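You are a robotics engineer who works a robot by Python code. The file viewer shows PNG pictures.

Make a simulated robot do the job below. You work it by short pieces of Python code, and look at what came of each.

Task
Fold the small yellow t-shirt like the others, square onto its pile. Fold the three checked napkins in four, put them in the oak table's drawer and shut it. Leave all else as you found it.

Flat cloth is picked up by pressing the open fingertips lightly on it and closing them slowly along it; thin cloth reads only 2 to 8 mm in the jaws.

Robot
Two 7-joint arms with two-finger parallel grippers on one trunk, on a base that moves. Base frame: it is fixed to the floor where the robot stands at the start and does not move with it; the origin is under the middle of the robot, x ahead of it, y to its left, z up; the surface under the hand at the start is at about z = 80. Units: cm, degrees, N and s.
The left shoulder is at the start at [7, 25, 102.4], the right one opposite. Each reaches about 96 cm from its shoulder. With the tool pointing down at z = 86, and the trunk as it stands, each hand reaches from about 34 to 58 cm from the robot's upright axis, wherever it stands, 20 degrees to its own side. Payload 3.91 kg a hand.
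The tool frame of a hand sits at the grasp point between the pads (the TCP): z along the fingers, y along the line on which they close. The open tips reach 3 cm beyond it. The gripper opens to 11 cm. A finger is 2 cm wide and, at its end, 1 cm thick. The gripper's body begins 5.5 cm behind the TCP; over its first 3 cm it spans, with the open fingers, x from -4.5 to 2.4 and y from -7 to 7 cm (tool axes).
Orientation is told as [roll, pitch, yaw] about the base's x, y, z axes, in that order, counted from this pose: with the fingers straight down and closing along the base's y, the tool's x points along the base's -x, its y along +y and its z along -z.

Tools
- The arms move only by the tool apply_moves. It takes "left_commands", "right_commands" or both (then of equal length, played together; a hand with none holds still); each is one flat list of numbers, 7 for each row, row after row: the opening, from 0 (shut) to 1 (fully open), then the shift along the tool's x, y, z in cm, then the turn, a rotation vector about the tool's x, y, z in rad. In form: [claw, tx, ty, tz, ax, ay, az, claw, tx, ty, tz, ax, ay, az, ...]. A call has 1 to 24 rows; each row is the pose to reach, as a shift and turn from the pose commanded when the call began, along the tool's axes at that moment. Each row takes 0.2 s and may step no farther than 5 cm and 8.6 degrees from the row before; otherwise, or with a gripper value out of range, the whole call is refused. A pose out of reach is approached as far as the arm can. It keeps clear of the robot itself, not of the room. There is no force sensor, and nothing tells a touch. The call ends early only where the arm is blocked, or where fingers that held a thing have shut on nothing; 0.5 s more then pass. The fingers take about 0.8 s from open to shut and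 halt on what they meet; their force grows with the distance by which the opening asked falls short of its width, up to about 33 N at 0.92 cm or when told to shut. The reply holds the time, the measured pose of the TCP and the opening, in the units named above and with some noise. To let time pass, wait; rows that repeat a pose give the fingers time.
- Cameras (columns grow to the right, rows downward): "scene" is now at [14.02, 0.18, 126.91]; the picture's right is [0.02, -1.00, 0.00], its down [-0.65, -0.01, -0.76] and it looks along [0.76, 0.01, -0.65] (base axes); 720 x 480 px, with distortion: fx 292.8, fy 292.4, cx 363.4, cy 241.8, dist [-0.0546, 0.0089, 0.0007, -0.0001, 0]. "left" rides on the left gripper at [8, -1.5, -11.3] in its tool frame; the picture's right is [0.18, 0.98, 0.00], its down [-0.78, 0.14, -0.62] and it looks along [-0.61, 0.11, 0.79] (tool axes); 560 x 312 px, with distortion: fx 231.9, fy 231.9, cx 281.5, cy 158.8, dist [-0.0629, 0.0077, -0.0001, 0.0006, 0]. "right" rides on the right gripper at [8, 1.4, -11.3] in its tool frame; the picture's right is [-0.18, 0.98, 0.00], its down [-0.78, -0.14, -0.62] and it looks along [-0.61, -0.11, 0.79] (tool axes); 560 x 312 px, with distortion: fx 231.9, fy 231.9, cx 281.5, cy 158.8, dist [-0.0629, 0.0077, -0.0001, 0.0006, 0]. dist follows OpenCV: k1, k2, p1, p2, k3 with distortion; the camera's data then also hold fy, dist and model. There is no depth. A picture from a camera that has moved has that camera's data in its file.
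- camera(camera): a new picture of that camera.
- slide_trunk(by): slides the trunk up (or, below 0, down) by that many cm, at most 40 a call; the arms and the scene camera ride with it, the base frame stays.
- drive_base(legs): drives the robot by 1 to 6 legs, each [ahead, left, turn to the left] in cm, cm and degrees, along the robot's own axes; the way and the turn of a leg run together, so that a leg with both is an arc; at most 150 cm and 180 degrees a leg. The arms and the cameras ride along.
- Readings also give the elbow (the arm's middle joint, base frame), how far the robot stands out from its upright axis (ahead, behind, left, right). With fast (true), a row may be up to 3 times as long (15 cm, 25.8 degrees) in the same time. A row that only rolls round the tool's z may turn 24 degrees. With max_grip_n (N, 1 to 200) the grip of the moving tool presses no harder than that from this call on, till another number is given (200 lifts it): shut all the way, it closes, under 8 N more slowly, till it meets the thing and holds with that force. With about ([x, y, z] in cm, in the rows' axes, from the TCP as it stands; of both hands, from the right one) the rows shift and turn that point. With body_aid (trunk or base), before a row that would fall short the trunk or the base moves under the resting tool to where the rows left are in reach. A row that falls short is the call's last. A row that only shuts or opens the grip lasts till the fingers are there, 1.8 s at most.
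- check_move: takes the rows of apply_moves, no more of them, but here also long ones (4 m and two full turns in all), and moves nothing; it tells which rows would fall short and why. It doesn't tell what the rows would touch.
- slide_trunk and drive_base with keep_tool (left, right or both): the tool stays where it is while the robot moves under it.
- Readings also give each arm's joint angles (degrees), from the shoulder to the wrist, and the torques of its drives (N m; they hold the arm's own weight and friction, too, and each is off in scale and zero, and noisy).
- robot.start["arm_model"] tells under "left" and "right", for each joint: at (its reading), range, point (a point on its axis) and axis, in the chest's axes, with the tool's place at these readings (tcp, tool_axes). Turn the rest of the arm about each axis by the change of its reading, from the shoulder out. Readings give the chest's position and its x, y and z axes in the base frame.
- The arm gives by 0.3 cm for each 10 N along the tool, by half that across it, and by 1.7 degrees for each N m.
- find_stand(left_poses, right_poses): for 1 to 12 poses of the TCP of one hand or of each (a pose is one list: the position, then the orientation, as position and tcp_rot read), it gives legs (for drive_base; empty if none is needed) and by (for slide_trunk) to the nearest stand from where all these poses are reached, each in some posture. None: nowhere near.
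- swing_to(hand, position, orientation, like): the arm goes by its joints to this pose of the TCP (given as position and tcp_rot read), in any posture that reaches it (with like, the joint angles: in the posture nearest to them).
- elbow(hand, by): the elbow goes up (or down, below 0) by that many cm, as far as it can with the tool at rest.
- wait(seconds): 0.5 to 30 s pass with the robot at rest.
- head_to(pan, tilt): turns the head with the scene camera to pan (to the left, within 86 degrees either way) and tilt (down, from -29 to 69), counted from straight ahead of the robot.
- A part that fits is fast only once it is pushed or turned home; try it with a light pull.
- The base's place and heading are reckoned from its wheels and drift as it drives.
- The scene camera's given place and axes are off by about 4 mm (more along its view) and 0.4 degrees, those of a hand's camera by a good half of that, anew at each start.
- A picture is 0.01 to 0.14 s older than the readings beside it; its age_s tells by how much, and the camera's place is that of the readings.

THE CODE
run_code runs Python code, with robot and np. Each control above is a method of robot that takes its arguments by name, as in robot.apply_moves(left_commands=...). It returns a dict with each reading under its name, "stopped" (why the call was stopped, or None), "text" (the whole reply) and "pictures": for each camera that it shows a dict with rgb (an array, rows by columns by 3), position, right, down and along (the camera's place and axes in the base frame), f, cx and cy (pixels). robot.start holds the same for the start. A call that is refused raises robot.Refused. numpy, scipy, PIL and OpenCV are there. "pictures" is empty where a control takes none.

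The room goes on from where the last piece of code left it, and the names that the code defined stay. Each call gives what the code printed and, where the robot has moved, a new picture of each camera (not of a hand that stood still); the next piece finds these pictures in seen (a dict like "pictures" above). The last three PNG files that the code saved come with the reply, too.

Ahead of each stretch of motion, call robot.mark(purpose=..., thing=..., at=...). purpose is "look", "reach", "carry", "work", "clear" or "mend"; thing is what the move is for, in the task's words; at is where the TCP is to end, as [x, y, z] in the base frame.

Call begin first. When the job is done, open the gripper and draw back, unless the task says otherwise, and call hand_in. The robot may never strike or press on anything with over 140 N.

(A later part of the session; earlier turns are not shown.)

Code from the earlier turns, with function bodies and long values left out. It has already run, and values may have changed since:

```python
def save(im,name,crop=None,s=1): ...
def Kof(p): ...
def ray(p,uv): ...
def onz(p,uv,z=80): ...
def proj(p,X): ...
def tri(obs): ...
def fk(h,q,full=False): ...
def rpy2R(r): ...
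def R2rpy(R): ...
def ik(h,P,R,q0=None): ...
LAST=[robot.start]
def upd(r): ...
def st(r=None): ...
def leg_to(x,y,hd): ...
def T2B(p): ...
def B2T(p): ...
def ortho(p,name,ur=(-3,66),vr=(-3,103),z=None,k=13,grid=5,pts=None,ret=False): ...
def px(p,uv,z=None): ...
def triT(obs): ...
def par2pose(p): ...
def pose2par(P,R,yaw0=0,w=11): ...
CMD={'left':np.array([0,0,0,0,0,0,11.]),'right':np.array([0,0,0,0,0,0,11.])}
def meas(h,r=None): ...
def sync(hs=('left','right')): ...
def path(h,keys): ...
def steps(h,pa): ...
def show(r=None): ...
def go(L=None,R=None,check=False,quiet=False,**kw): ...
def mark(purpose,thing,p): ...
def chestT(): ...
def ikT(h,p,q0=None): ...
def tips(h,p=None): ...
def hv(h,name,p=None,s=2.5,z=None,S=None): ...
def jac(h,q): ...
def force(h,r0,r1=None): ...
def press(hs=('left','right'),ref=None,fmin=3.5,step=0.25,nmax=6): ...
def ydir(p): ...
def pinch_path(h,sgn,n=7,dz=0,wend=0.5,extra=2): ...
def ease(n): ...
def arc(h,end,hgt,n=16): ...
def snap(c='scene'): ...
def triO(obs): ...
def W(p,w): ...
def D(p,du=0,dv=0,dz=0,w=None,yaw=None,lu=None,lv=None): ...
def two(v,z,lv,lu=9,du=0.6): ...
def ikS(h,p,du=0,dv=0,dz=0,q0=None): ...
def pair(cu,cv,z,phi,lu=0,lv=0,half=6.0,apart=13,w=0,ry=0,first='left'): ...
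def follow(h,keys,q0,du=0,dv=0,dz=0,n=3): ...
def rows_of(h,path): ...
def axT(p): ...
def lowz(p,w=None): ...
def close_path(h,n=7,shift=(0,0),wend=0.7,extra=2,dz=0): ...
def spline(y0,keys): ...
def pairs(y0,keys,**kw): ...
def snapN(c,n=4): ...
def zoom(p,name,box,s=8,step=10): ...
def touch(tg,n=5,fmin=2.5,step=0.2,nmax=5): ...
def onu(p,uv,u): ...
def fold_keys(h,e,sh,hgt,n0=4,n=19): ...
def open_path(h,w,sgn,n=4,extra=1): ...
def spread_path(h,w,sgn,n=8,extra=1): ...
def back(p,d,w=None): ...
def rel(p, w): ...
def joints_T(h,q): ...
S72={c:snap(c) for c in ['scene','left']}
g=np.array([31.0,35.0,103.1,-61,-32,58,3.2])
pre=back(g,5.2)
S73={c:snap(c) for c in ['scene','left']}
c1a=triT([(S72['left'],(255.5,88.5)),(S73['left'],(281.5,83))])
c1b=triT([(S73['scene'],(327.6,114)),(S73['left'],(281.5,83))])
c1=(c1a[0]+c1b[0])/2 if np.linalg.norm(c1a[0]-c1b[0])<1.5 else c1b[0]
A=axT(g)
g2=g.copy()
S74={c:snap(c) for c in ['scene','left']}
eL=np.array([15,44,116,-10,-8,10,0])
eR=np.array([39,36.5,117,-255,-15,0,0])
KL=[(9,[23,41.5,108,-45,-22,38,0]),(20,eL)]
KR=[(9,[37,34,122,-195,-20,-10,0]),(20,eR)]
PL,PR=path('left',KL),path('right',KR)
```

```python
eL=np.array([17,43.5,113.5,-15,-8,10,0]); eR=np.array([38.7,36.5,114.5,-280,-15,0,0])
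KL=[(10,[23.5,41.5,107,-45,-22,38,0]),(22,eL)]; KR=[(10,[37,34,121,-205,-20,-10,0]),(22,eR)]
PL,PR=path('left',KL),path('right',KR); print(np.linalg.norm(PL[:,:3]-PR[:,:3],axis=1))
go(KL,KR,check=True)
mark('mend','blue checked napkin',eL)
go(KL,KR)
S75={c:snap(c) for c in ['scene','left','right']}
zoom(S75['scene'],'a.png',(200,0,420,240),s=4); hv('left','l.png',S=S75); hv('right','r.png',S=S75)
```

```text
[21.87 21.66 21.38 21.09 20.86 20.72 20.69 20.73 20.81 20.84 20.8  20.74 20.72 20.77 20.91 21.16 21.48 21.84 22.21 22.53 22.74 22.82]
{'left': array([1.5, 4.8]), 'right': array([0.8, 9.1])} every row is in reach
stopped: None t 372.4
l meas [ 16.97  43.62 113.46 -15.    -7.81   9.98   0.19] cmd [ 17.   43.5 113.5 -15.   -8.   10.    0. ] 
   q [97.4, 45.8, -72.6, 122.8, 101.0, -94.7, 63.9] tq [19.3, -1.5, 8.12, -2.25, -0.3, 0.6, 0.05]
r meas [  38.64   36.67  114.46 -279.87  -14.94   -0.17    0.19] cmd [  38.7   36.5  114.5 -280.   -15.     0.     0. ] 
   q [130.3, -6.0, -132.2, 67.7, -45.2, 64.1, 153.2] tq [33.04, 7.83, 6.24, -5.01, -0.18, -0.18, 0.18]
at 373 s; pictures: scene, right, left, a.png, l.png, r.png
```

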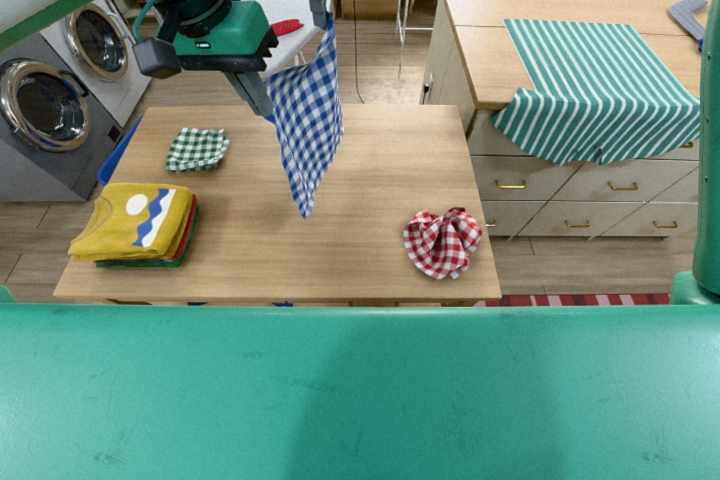

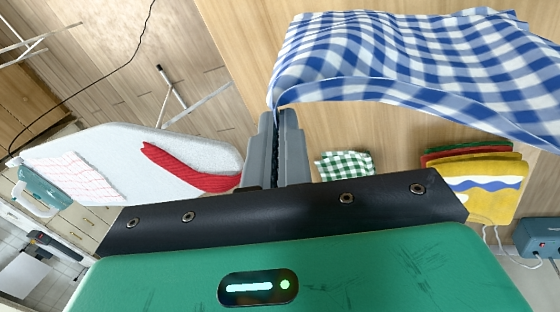

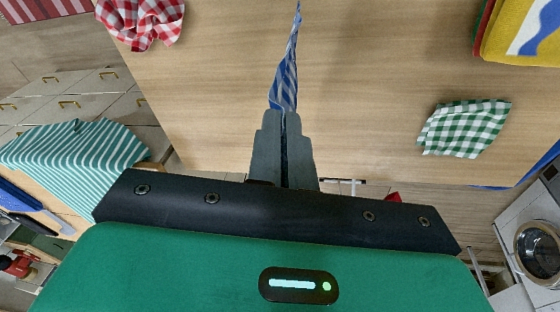

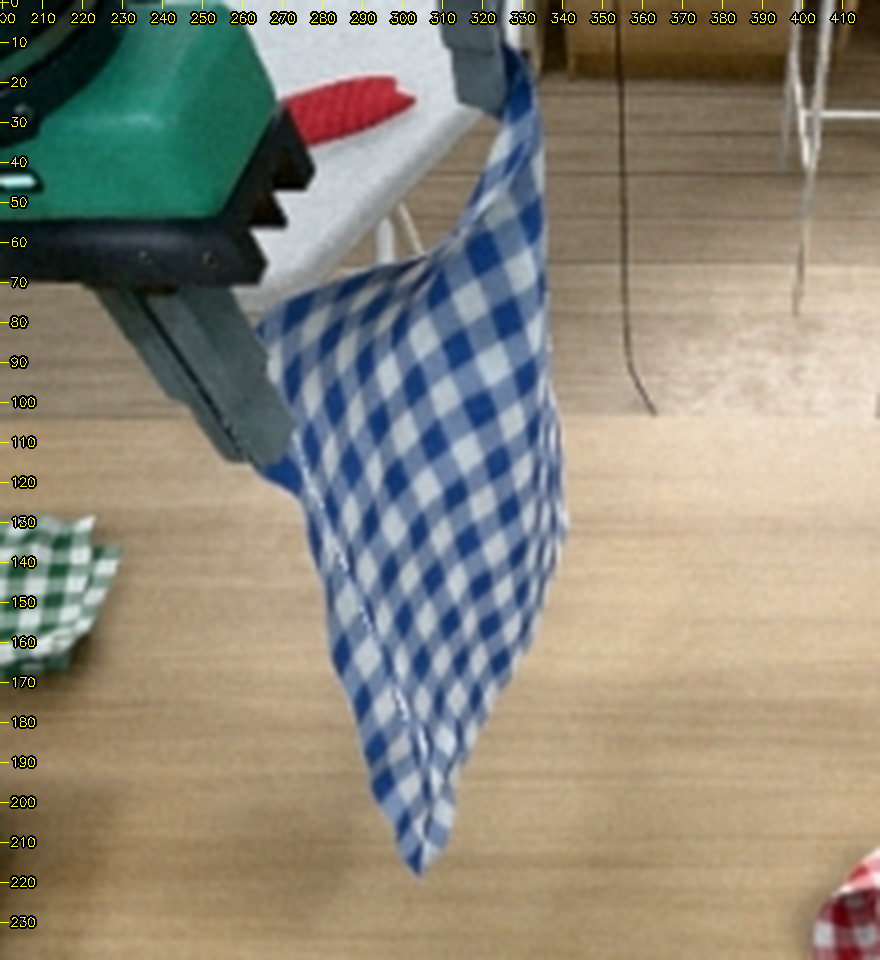

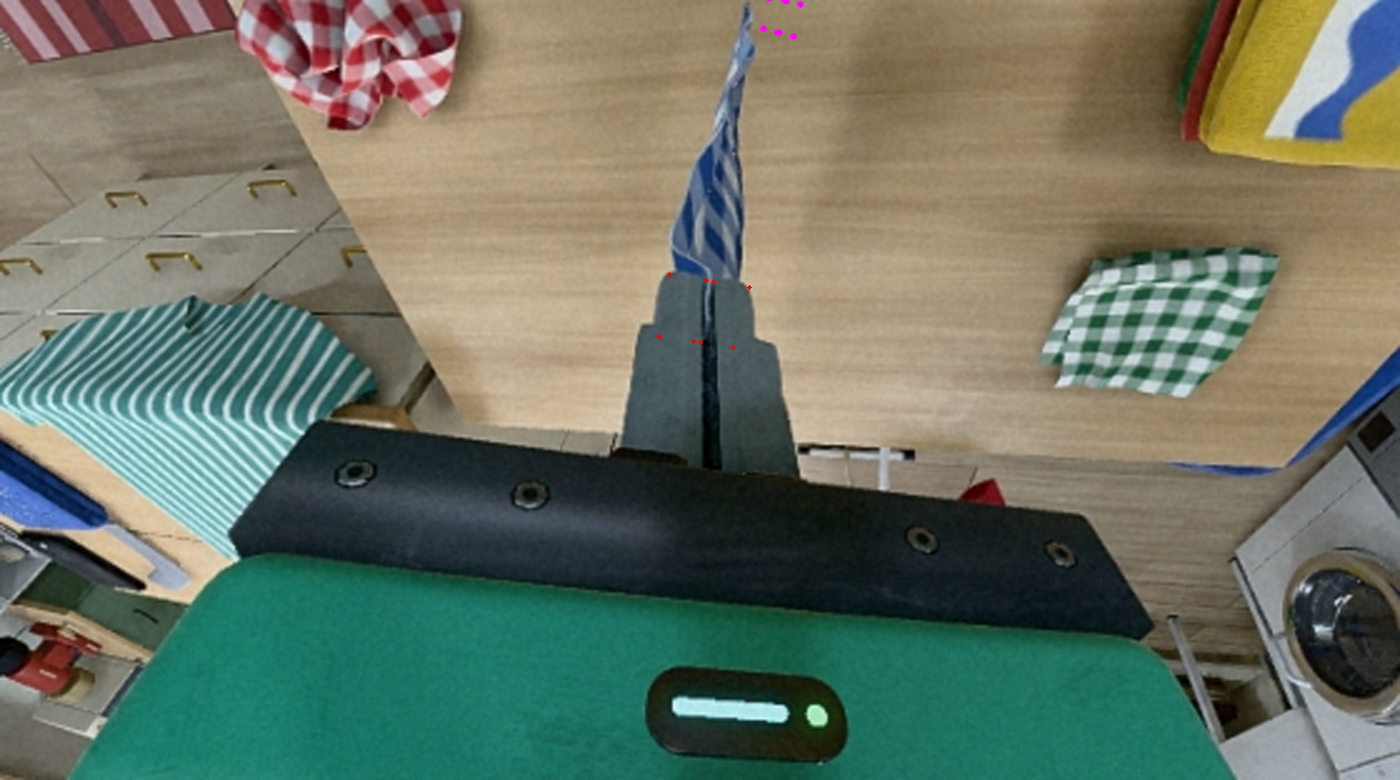

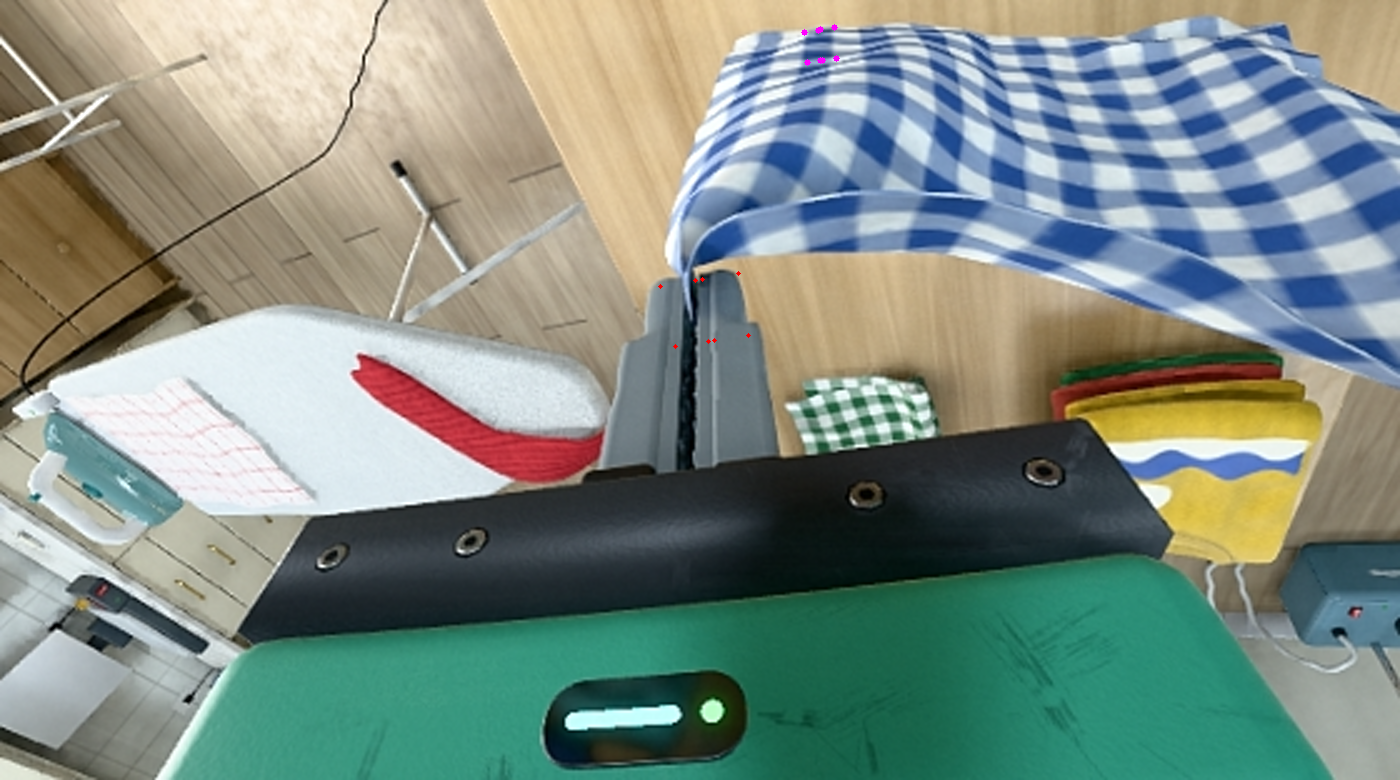

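```python
KR=[(8,[35.5,61,110.5,-290,-12,-22,0]),(12,[35.5,57,104,-300,-10,-28,0]),(18,[35.5,42,89.5,-320,-5,-38,0]),(24,[35.5,31,81.6,-335,0,-42,0])]
KL=[(8,[10.2,63,110.5,-3,0,-5,0]),(12,[10.0,58.5,104,-2,0,-12,0]),(18,[9.8,42.7,89.5,0,0,-22,0]),(24,[9.7,31,81.5,0,0,-27,0])]
q=None
for k in KR:
    q,e=ikT('right',k[1],q0=q); print(q,e)
q=None
for k in KL:
    q,e=ikT('left',k[1],q0=q); print(q,e)
PL,PR=path('left',KL),path('right',KR); print(np.linalg.norm(PL[:,:3]-PR[:,:3],axis=1))
go(KL,KR,check=True)
```

```text
[ 110.  -21. -108.   43.  -59.   62.  170.] 0.6
[ 116.  -18. -130.   58.  -29.   41.  170.] 0.0
[ 103.    5. -132.   76.  -26.   24.  168.] 0.0
[  92.   18. -129.   75.  -21.   30.  164.] 0.0
[  98.   70.  -75.  130.  104. -110.   58.] 0.0
[  93.   61.  -81.  134.   95. -109.   71.] 0.0
[  79.   28.  -95.  124.   79. -109.   97.] 0.0
[  72.    7. -101.  104.   74. -109.  101.] 0.0
[22.9  23.1  23.43 23.85 24.33 24.8  25.18 25.38 25.45 25.49 25.52 25.54 25.58 25.61 25.64 25.66 25.69 25.71 25.73 25.75 25.77 25.78 25.8  25.8 ]
{'left': array([4.1, 3.5]), 'right': array([4.4, 4.4])} every row is in reach
at 373 s; pictures: scene
```

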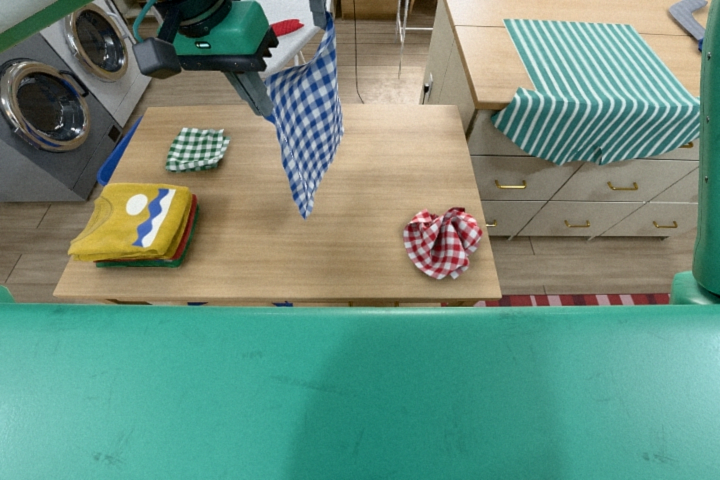

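```python
mark('mend','blue checked napkin',[35.5,31,81.6,-325,0,-42,0])
go([(10,[10.2,63,110.8,-3,0,-5,0])],[(10,[35.5,61.5,110.8,-280,-12,-22,0])],quiet=True)
KR=[(5,[35.5,57,104,-290,-10,-28,0]),(13,[35.5,42,89.5,-310,-5,-38,0]),(20,[35.5,31,81.6,-326,0,-42,0])]
KL=[(5,[10.0,58,104,-2,0,-12,0]),(13,[9.8,42.5,89.5,0,0,-22,0]),(20,[9.7,31,81.5,0,0,-27,0])]
go(KL,KR)
S76={c:snap(c) for c in ['scene','left','right']}
ortho(S76['scene'],'o.png',(-2,48),(15,72),80.5,18,5); hv('left','l.png',S=S76); hv('right','r.png',S=S76)
```

```text
stopped: None t 381.9
l meas [  9.78  31.16  81.47  -0.2   -0.2  -26.7    0.19] cmd [  9.7  31.   81.5   0.    0.  -27.    0. ] 
   q [80.2, 4.9, -109.6, 105.1, 80.6, -99.3, 103.5] tq [23.41, -1.88, 9.08, 1.29, 0.03, -0.29, 0.1]
r meas [  35.43   31.16   81.62 -326.23   -0.06  -41.81    0.19] cmd [  35.5   31.    81.6 -326.     0.   -42.     0. ] 
   q [87.4, 20.7, -120.5, 75.6, -36.9, 32.0, 165.2] tq [36.97, -0.3, 10.61, 0.01, 0.27, -0.5, 0.28]
at 382 s; pictures: scene, right, left, o.png, l.png, r.png
```

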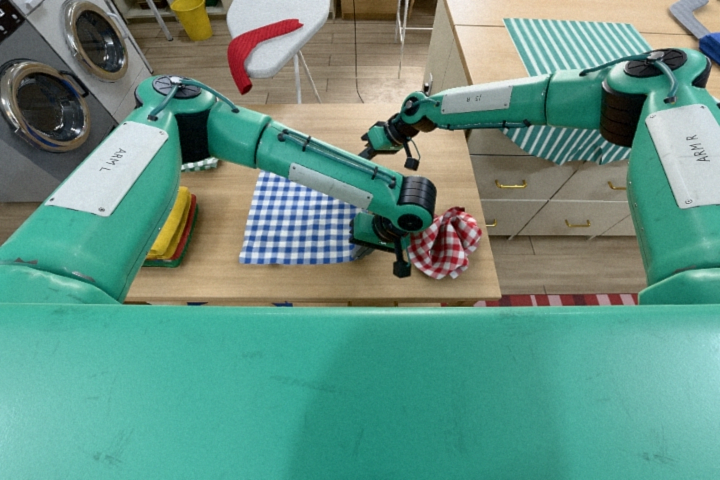

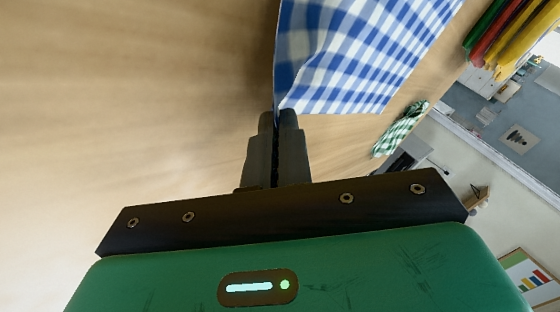

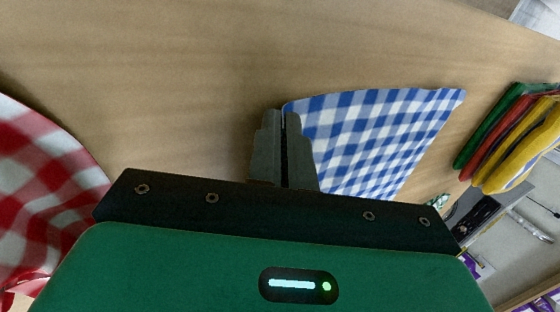

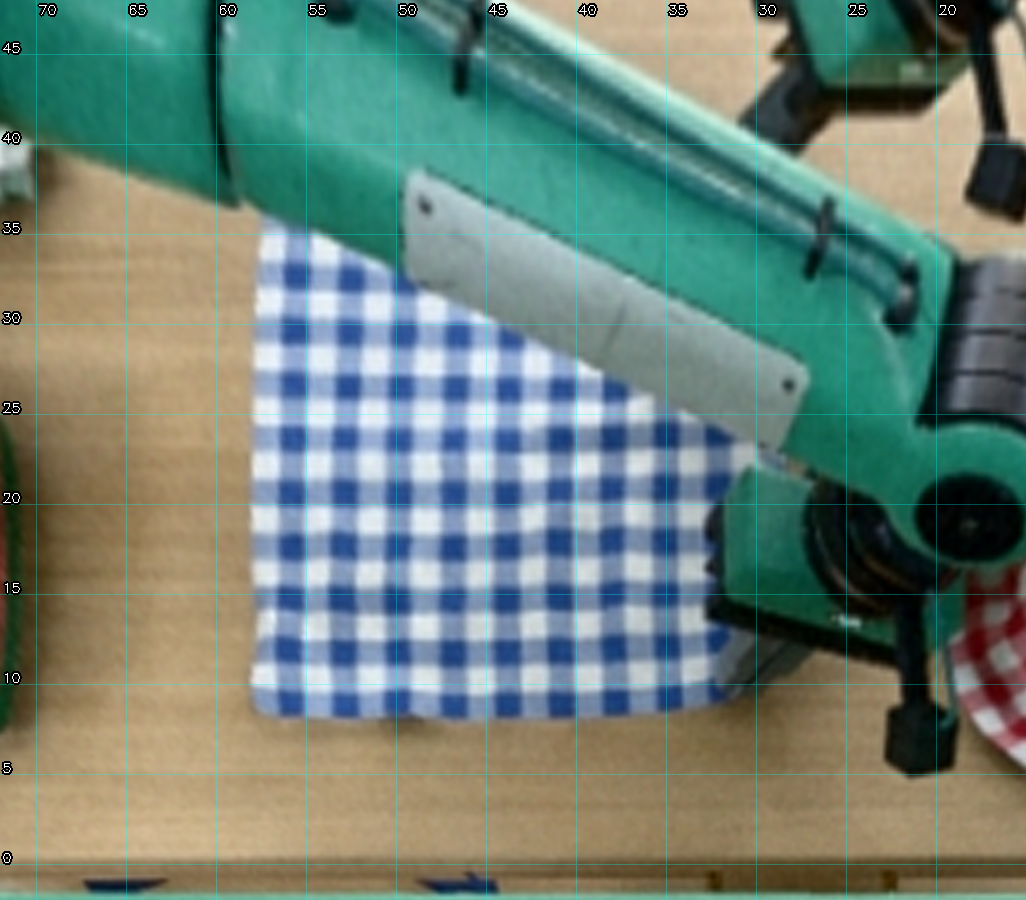

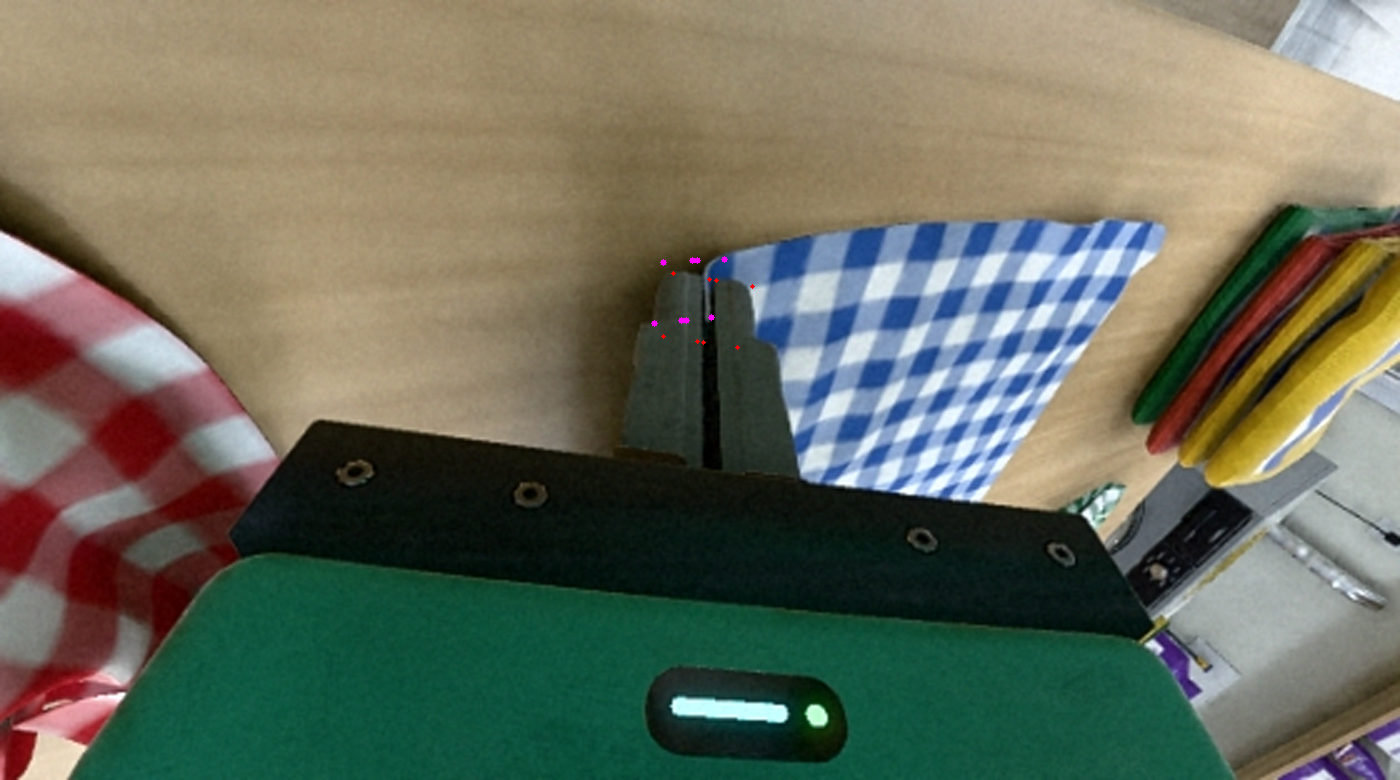

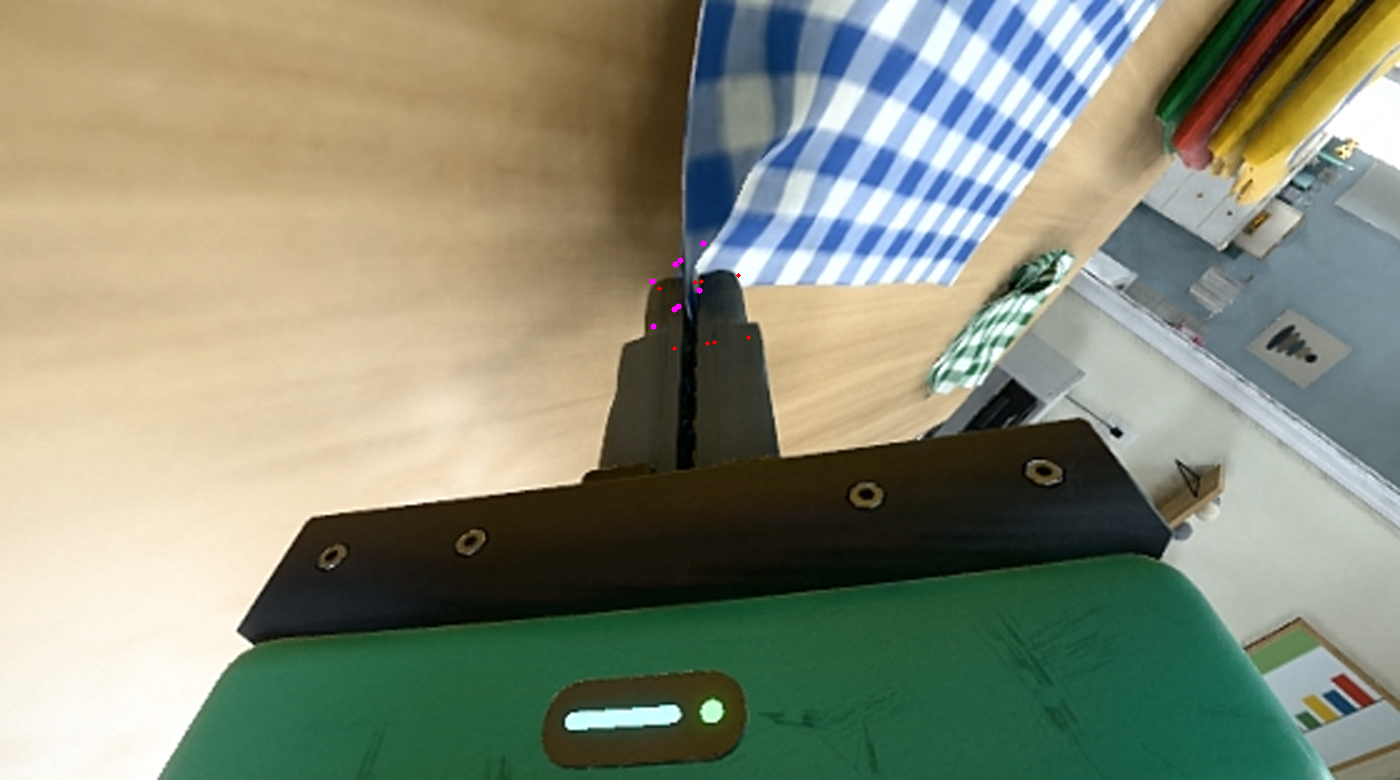

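```python
l0=CMD['left'].copy(); r0=CMD['right'].copy()
hL=np.array([22.5,54.3,85,-90,0,0,3.5]); hR=np.array([22.5,32.9,85,-90,0,0,3.5])
KL=[(2,rel(D(l0,dz=-0.3),1.8)),(5,back(rel(D(l0,dz=-0.3),2.0),3.0)),(8,[11,32.5,88,-8,0,-18,3]),(19,hL)]
KR=[(2,rel(D(r0,dz=-0.2),1.8)),(5,back(rel(D(r0,dz=-0.2),2.0),3.2)),(8,[34.5,28.5,88,-300,0,-33,3]),(16,[27,30,88.5,-175,0,-10,3.5]),(23,hR)]
go(KL,KR,check=True)
```

```text
{'left': array([ 3.2, 10.5]), 'right': array([ 1.7, 17.7])} every row is in reach
at 382 s; pictures: scene
```

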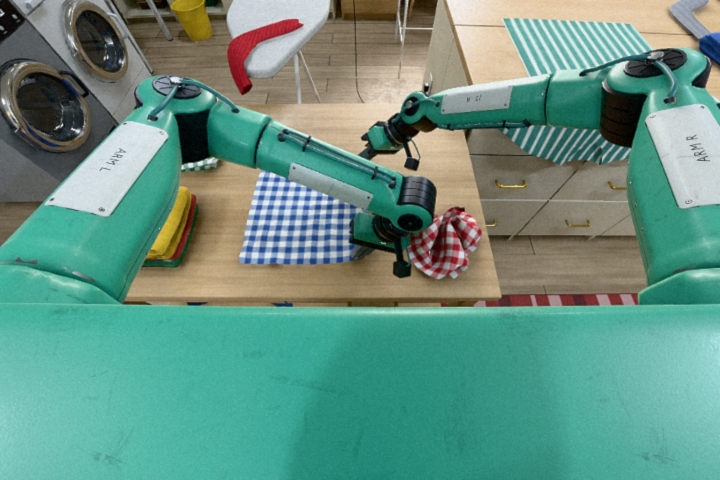

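```python
mark('reach','blue checked napkin',D(hR,dz=-5))
go(KL,KR)
S77={c:snap(c) for c in ['scene','left','right']}
ortho(S77['scene'],'o.png',(-2,48),(15,72),80.5,18,5); hv('left','l.png',S=S77); hv('right','r.png',S=S77)
```

```text
stopped: None t 387.8
l meas [ 22.51  54.48  84.93 -89.92   0.1    0.1    3.39] cmd [ 22.5  54.3  85.  -90.    0.    0.    3.5] 
   q [88.7, 50.6, -108.3, 110.5, 82.1, -72.2, -28.9] tq [21.09, -1.23, 9.97, 0.43, -0.15, 0.32, 0.18]
r meas [ 22.46  33.04  85.06 -90.12   0.2    0.1    3.58] cmd [ 22.5  32.9  85.  -90.    0.    0.    3.5] 
   q [97.9, 8.0, -118.8, 94.9, -83.8, 62.1, -6.4] tq [33.34, 1.56, 10.6, 0.06, -0.07, -0.08, 0.22]
at 388 s; pictures: scene, right, left, o.png, l.png, r.png
```

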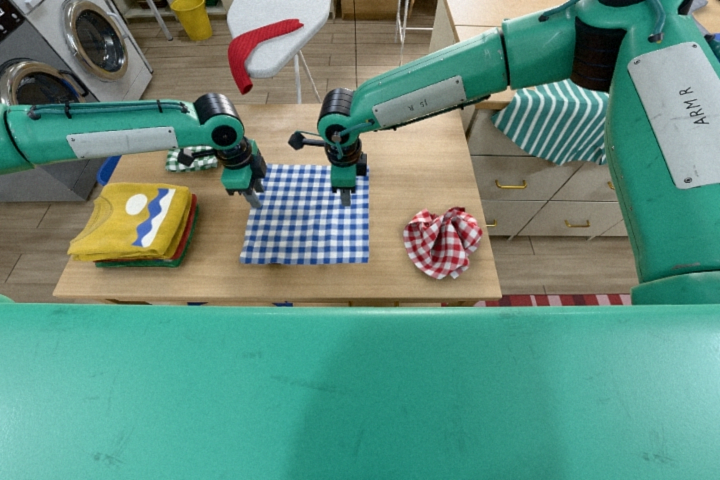

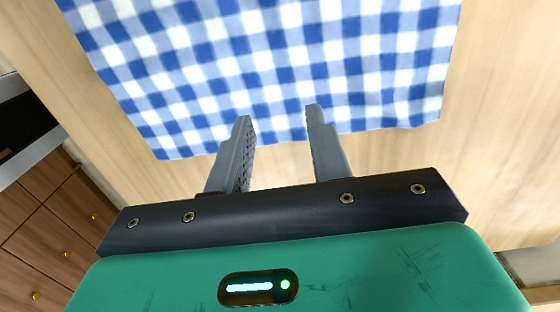

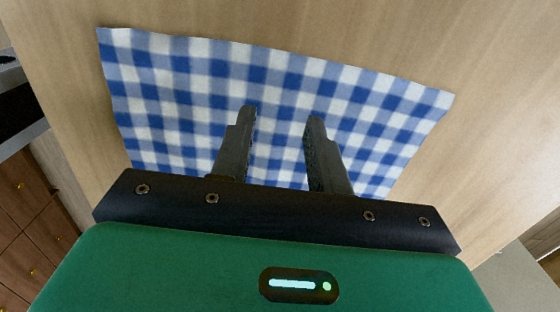

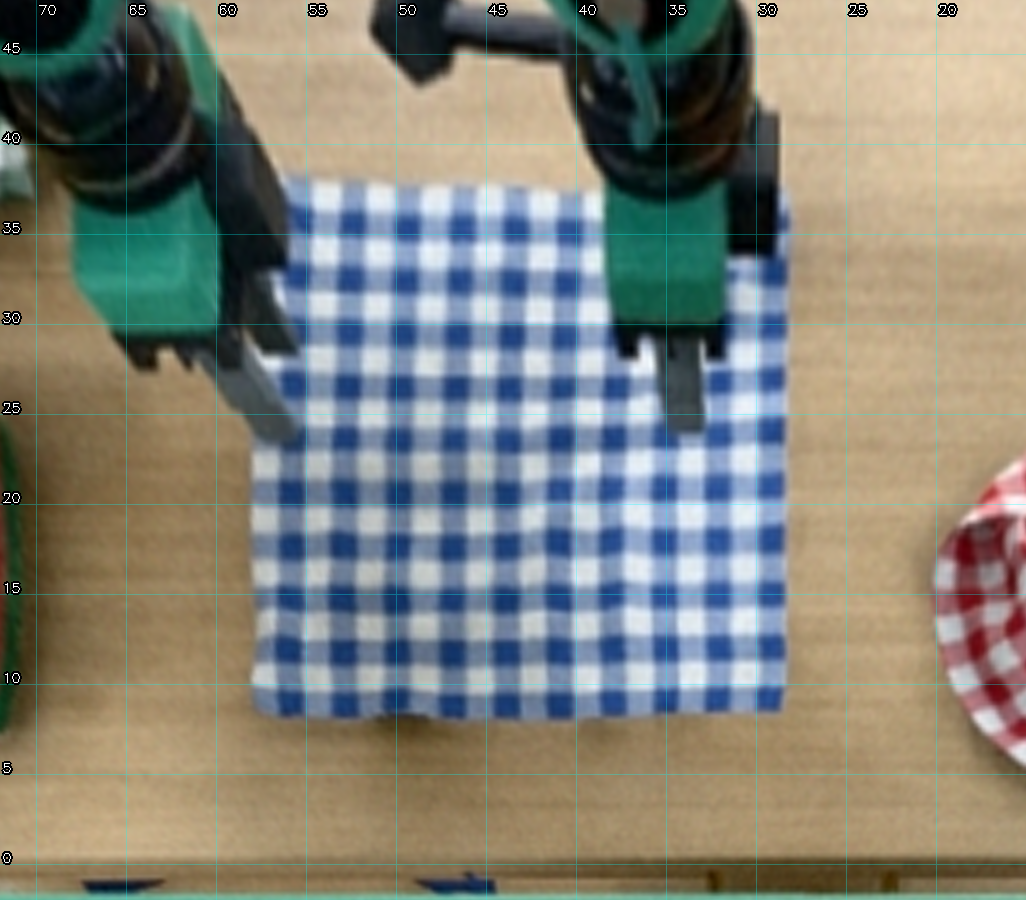

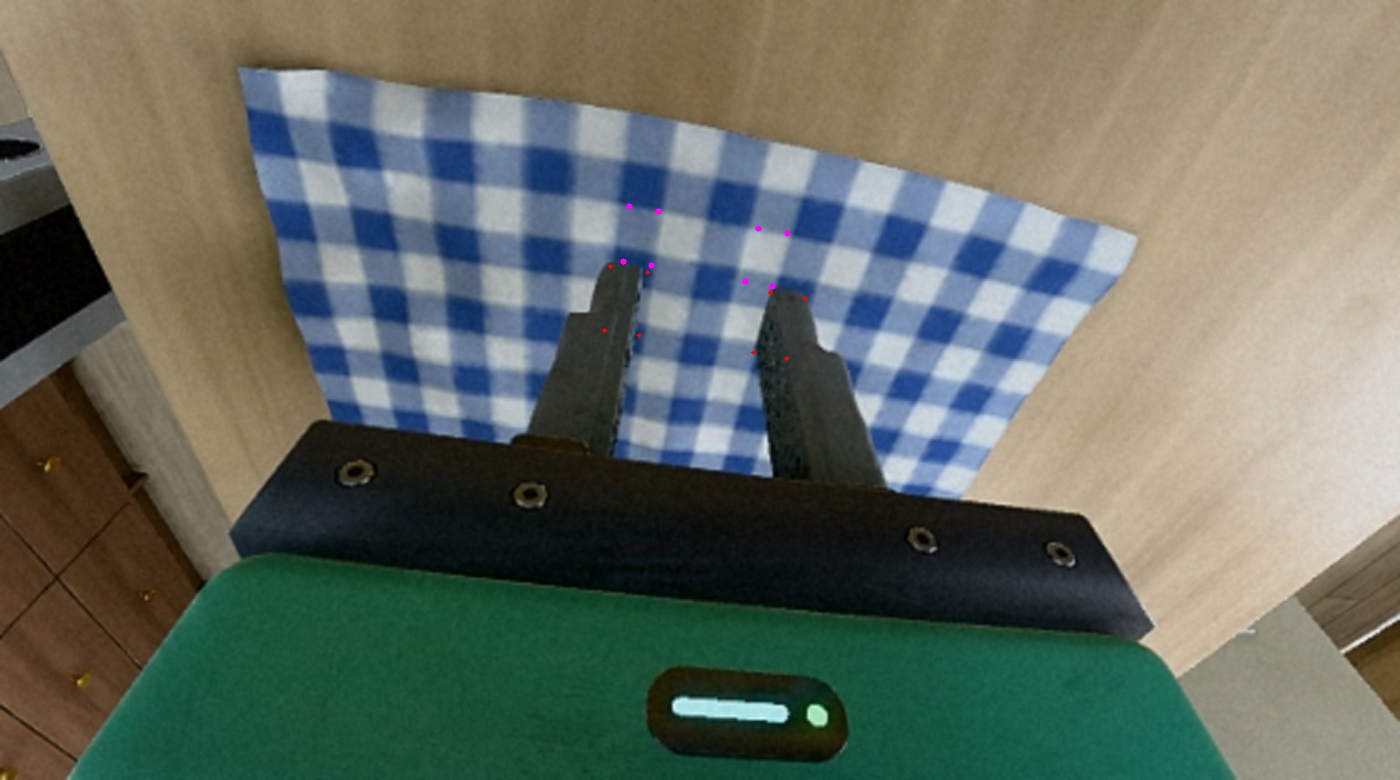

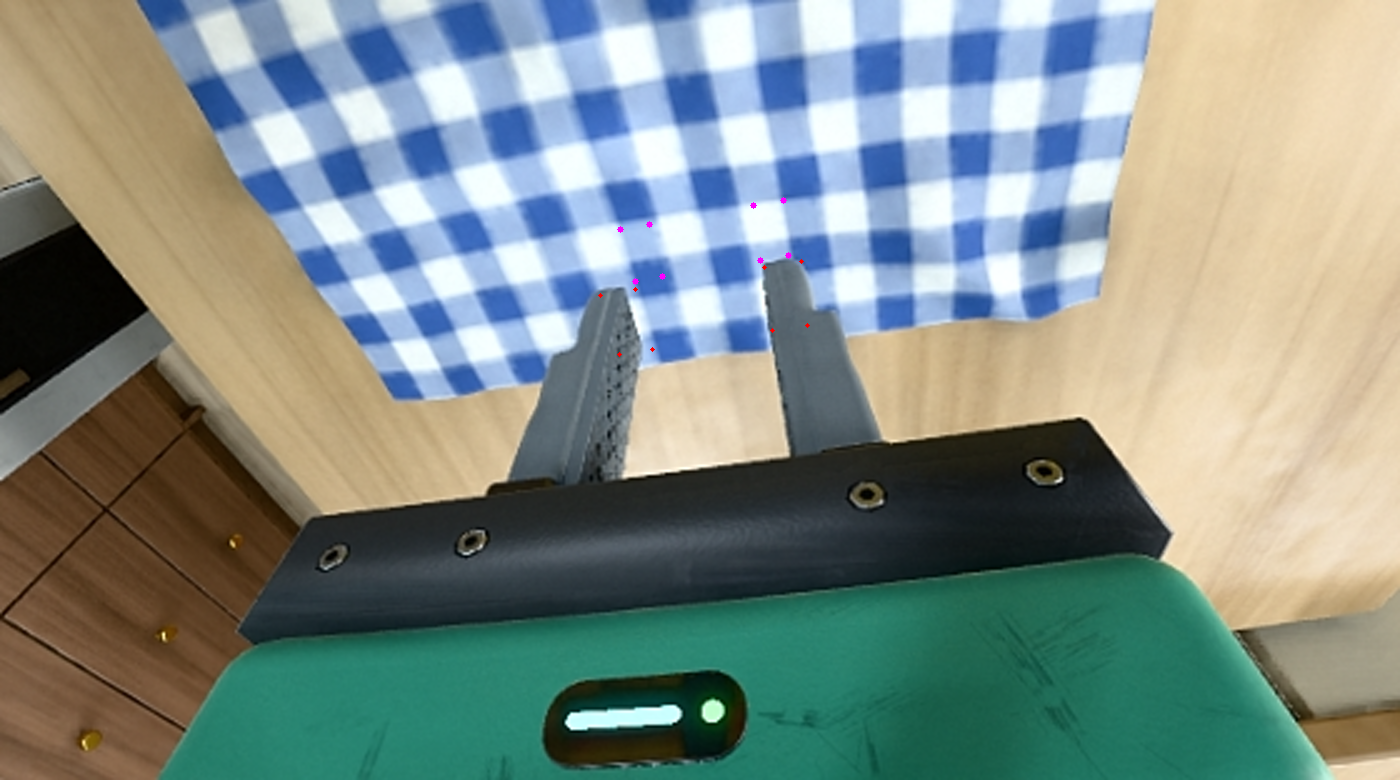

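```python
gL=np.array([22.55,54.3,80.08,-90,0,0,3.5]); gR=np.array([22.75,32.1,79.8,-90,0,0,3.5])
mark('reach','blue checked napkin',gR)
ref=LAST[0]
go([(3,D(gL,dz=2.4)),(7,gL)],[(3,D(gR,dz=2.4)),(7,gR)],quiet=True)
for h in ('left','right'): print(meas(h),force(h,ref))
todo=[h for h in ('left','right') if force(h,ref)[2]<2.5]
if todo: press(todo,ref=ref,fmin=2.5,step=0.12,nmax=3)
def pinch2(h,n=8):   # symmetric, with a slight drift so that the rows keep their pace
    P=pinch_path(h,0,n=n,extra=1); P[:,2]+=np.linspace(0.01,0.07,len(P)); return P
mark('work','blue checked napkin',CMD['right'])
go(pinch2('left'),pinch2('right'))
S78={c:snap(c) for c in ['left','right']}; hv('left','l.png',S=S78); hv('right','r.png',S=S78)
```

```text
[ 22.54  54.47  80.26 -89.92  -0.1   -0.1    3.36] [0.03 0.37 5.64]
[ 22.69  32.24  79.9  -90.22   0.2    0.3    3.49] [ 1.16 -0.07  1.27]
right cmd z 79.68 meas 79.89 [ 0.72 -0.66  5.75]
stopped: None t 407.9
l meas [ 22.57  54.43  80.26 -89.82  -0.2    0.1    0.19] cmd [ 22.55  54.3   80.15 -90.     0.     0.     0.  ] 
   q [83.9, 49.1, -109.3, 107.6, 78.0, -68.4, -28.5] tq [19.44, -0.55, 8.21, 1.35, 0.0, 0.4, 0.03]
r meas [ 22.67  32.21  79.9  -90.12   0.2    0.2    0.19] cmd [ 22.75  32.1   79.75 -90.     0.     0.     0.  ] 
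   q [93.2, 7.6, -121.4, 92.1, -87.6, 59.1, -6.7] tq [31.65, 0.02, 9.06, 0.44, -0.09, -0.16, 0.23]
at 408 s; pictures: scene, right, left, l.png, r.png
```

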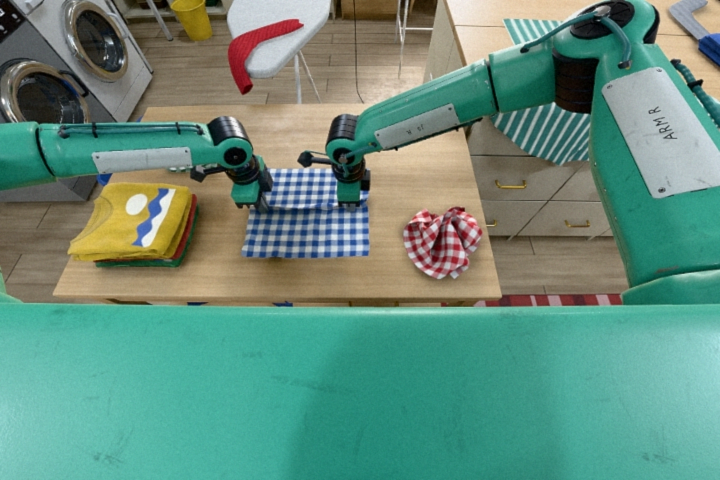

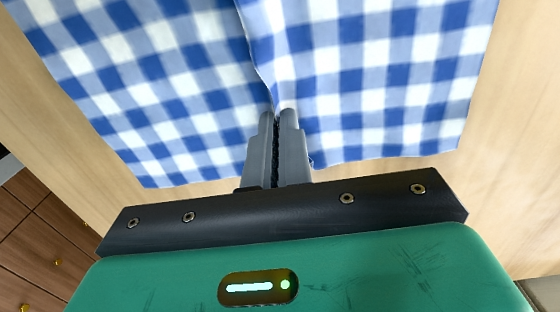

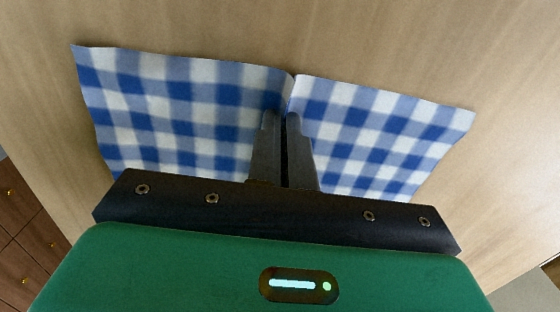

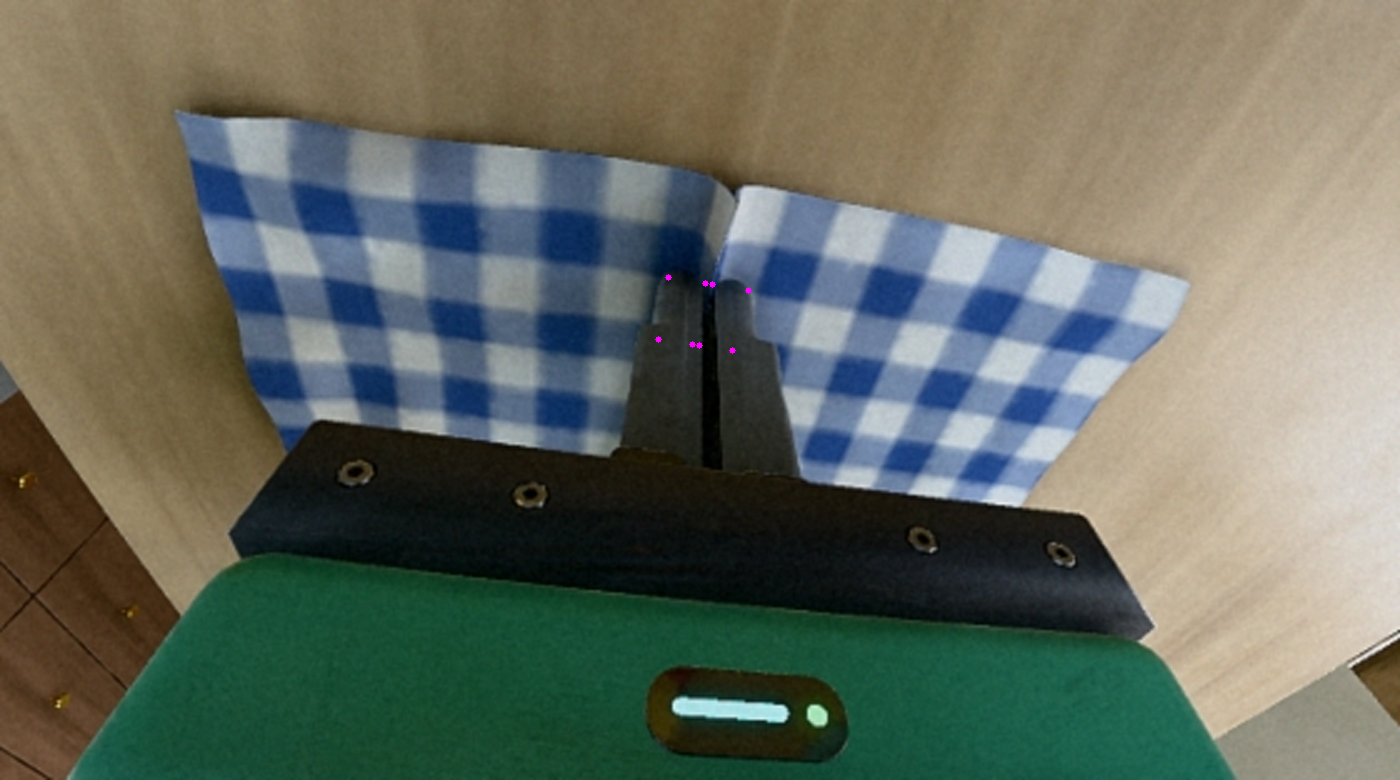

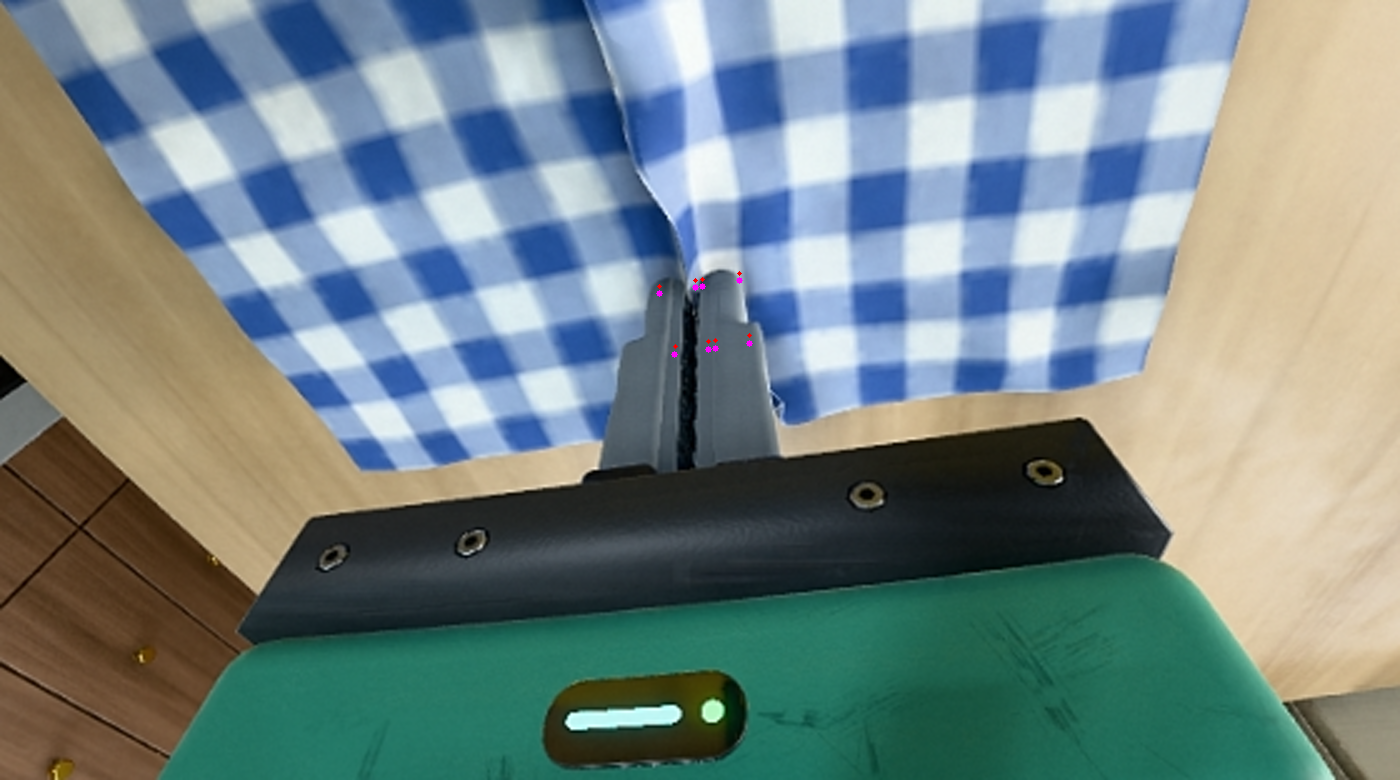

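```python
eL=np.array([33,54.35,96.5,-90,-15,0,0]); eR=np.array([33,32.0,96.2,-90,-15,0,0])
mark('work','blue checked napkin',[15,32,81.2,-90,-40,0,0])
go([(6,[24.5,54.3,89,-90,-3,0,0]),(13,eL)],[(6,[24.5,32.05,88.7,-90,-3,0,0]),(13,eR)],quiet=True)
S79={'scene':snap('scene')}; zoom(S79['scene'],'a.png',(200,60,420,240),s=4)
print(meas('left')[6],meas('right')[6])
KL=[(4,[30.5,54.4,93,-90,-22,0,0]),(10,[22.5,54.4,86.8,-90,-33,0,0]),(16,[15,54.4,81.4,-90,-40,0,0])]
KR=[(4,[30.5,31.95,92.7,-90,-22,0,0]),(10,[22.5,31.95,86.5,-90,-33,0,0]),(16,[15,31.95,81.15,-90,-40,0,0])]
go(KL,KR)
S80={c:snap(c) for c in ['scene','left','right']}
ortho(S80['scene'],'o.png',(-2,48),(12,64),80.8,20,5); hv('left','l.png',S=S80)
```

```text
0.19 0.19
stopped: None t 415.1
l meas [ 14.99  54.58  81.37 -89.81 -39.9    0.19   0.19] cmd [ 15.   54.4  81.4 -90.  -40.    0.    0. ] 
   q [70.9, 61.0, -115.9, 136.7, 8.0, -71.4, 9.9] tq [13.85, 1.47, 6.99, 4.33, -0.92, 0.36, -0.04]
r meas [ 14.95  32.1   81.16 -89.98 -39.8    0.1    0.19] cmd [ 15.    31.95  81.15 -90.   -40.     0.     0.  ] 
   q [95.2, -4.1, -132.8, 119.2, -140.0, 79.5, 52.2] tq [27.39, 1.06, 8.48, 1.64, -0.48, 0.51, 0.14]
at 415 s; pictures: scene, right, left, a.png, o.png, l.png
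```

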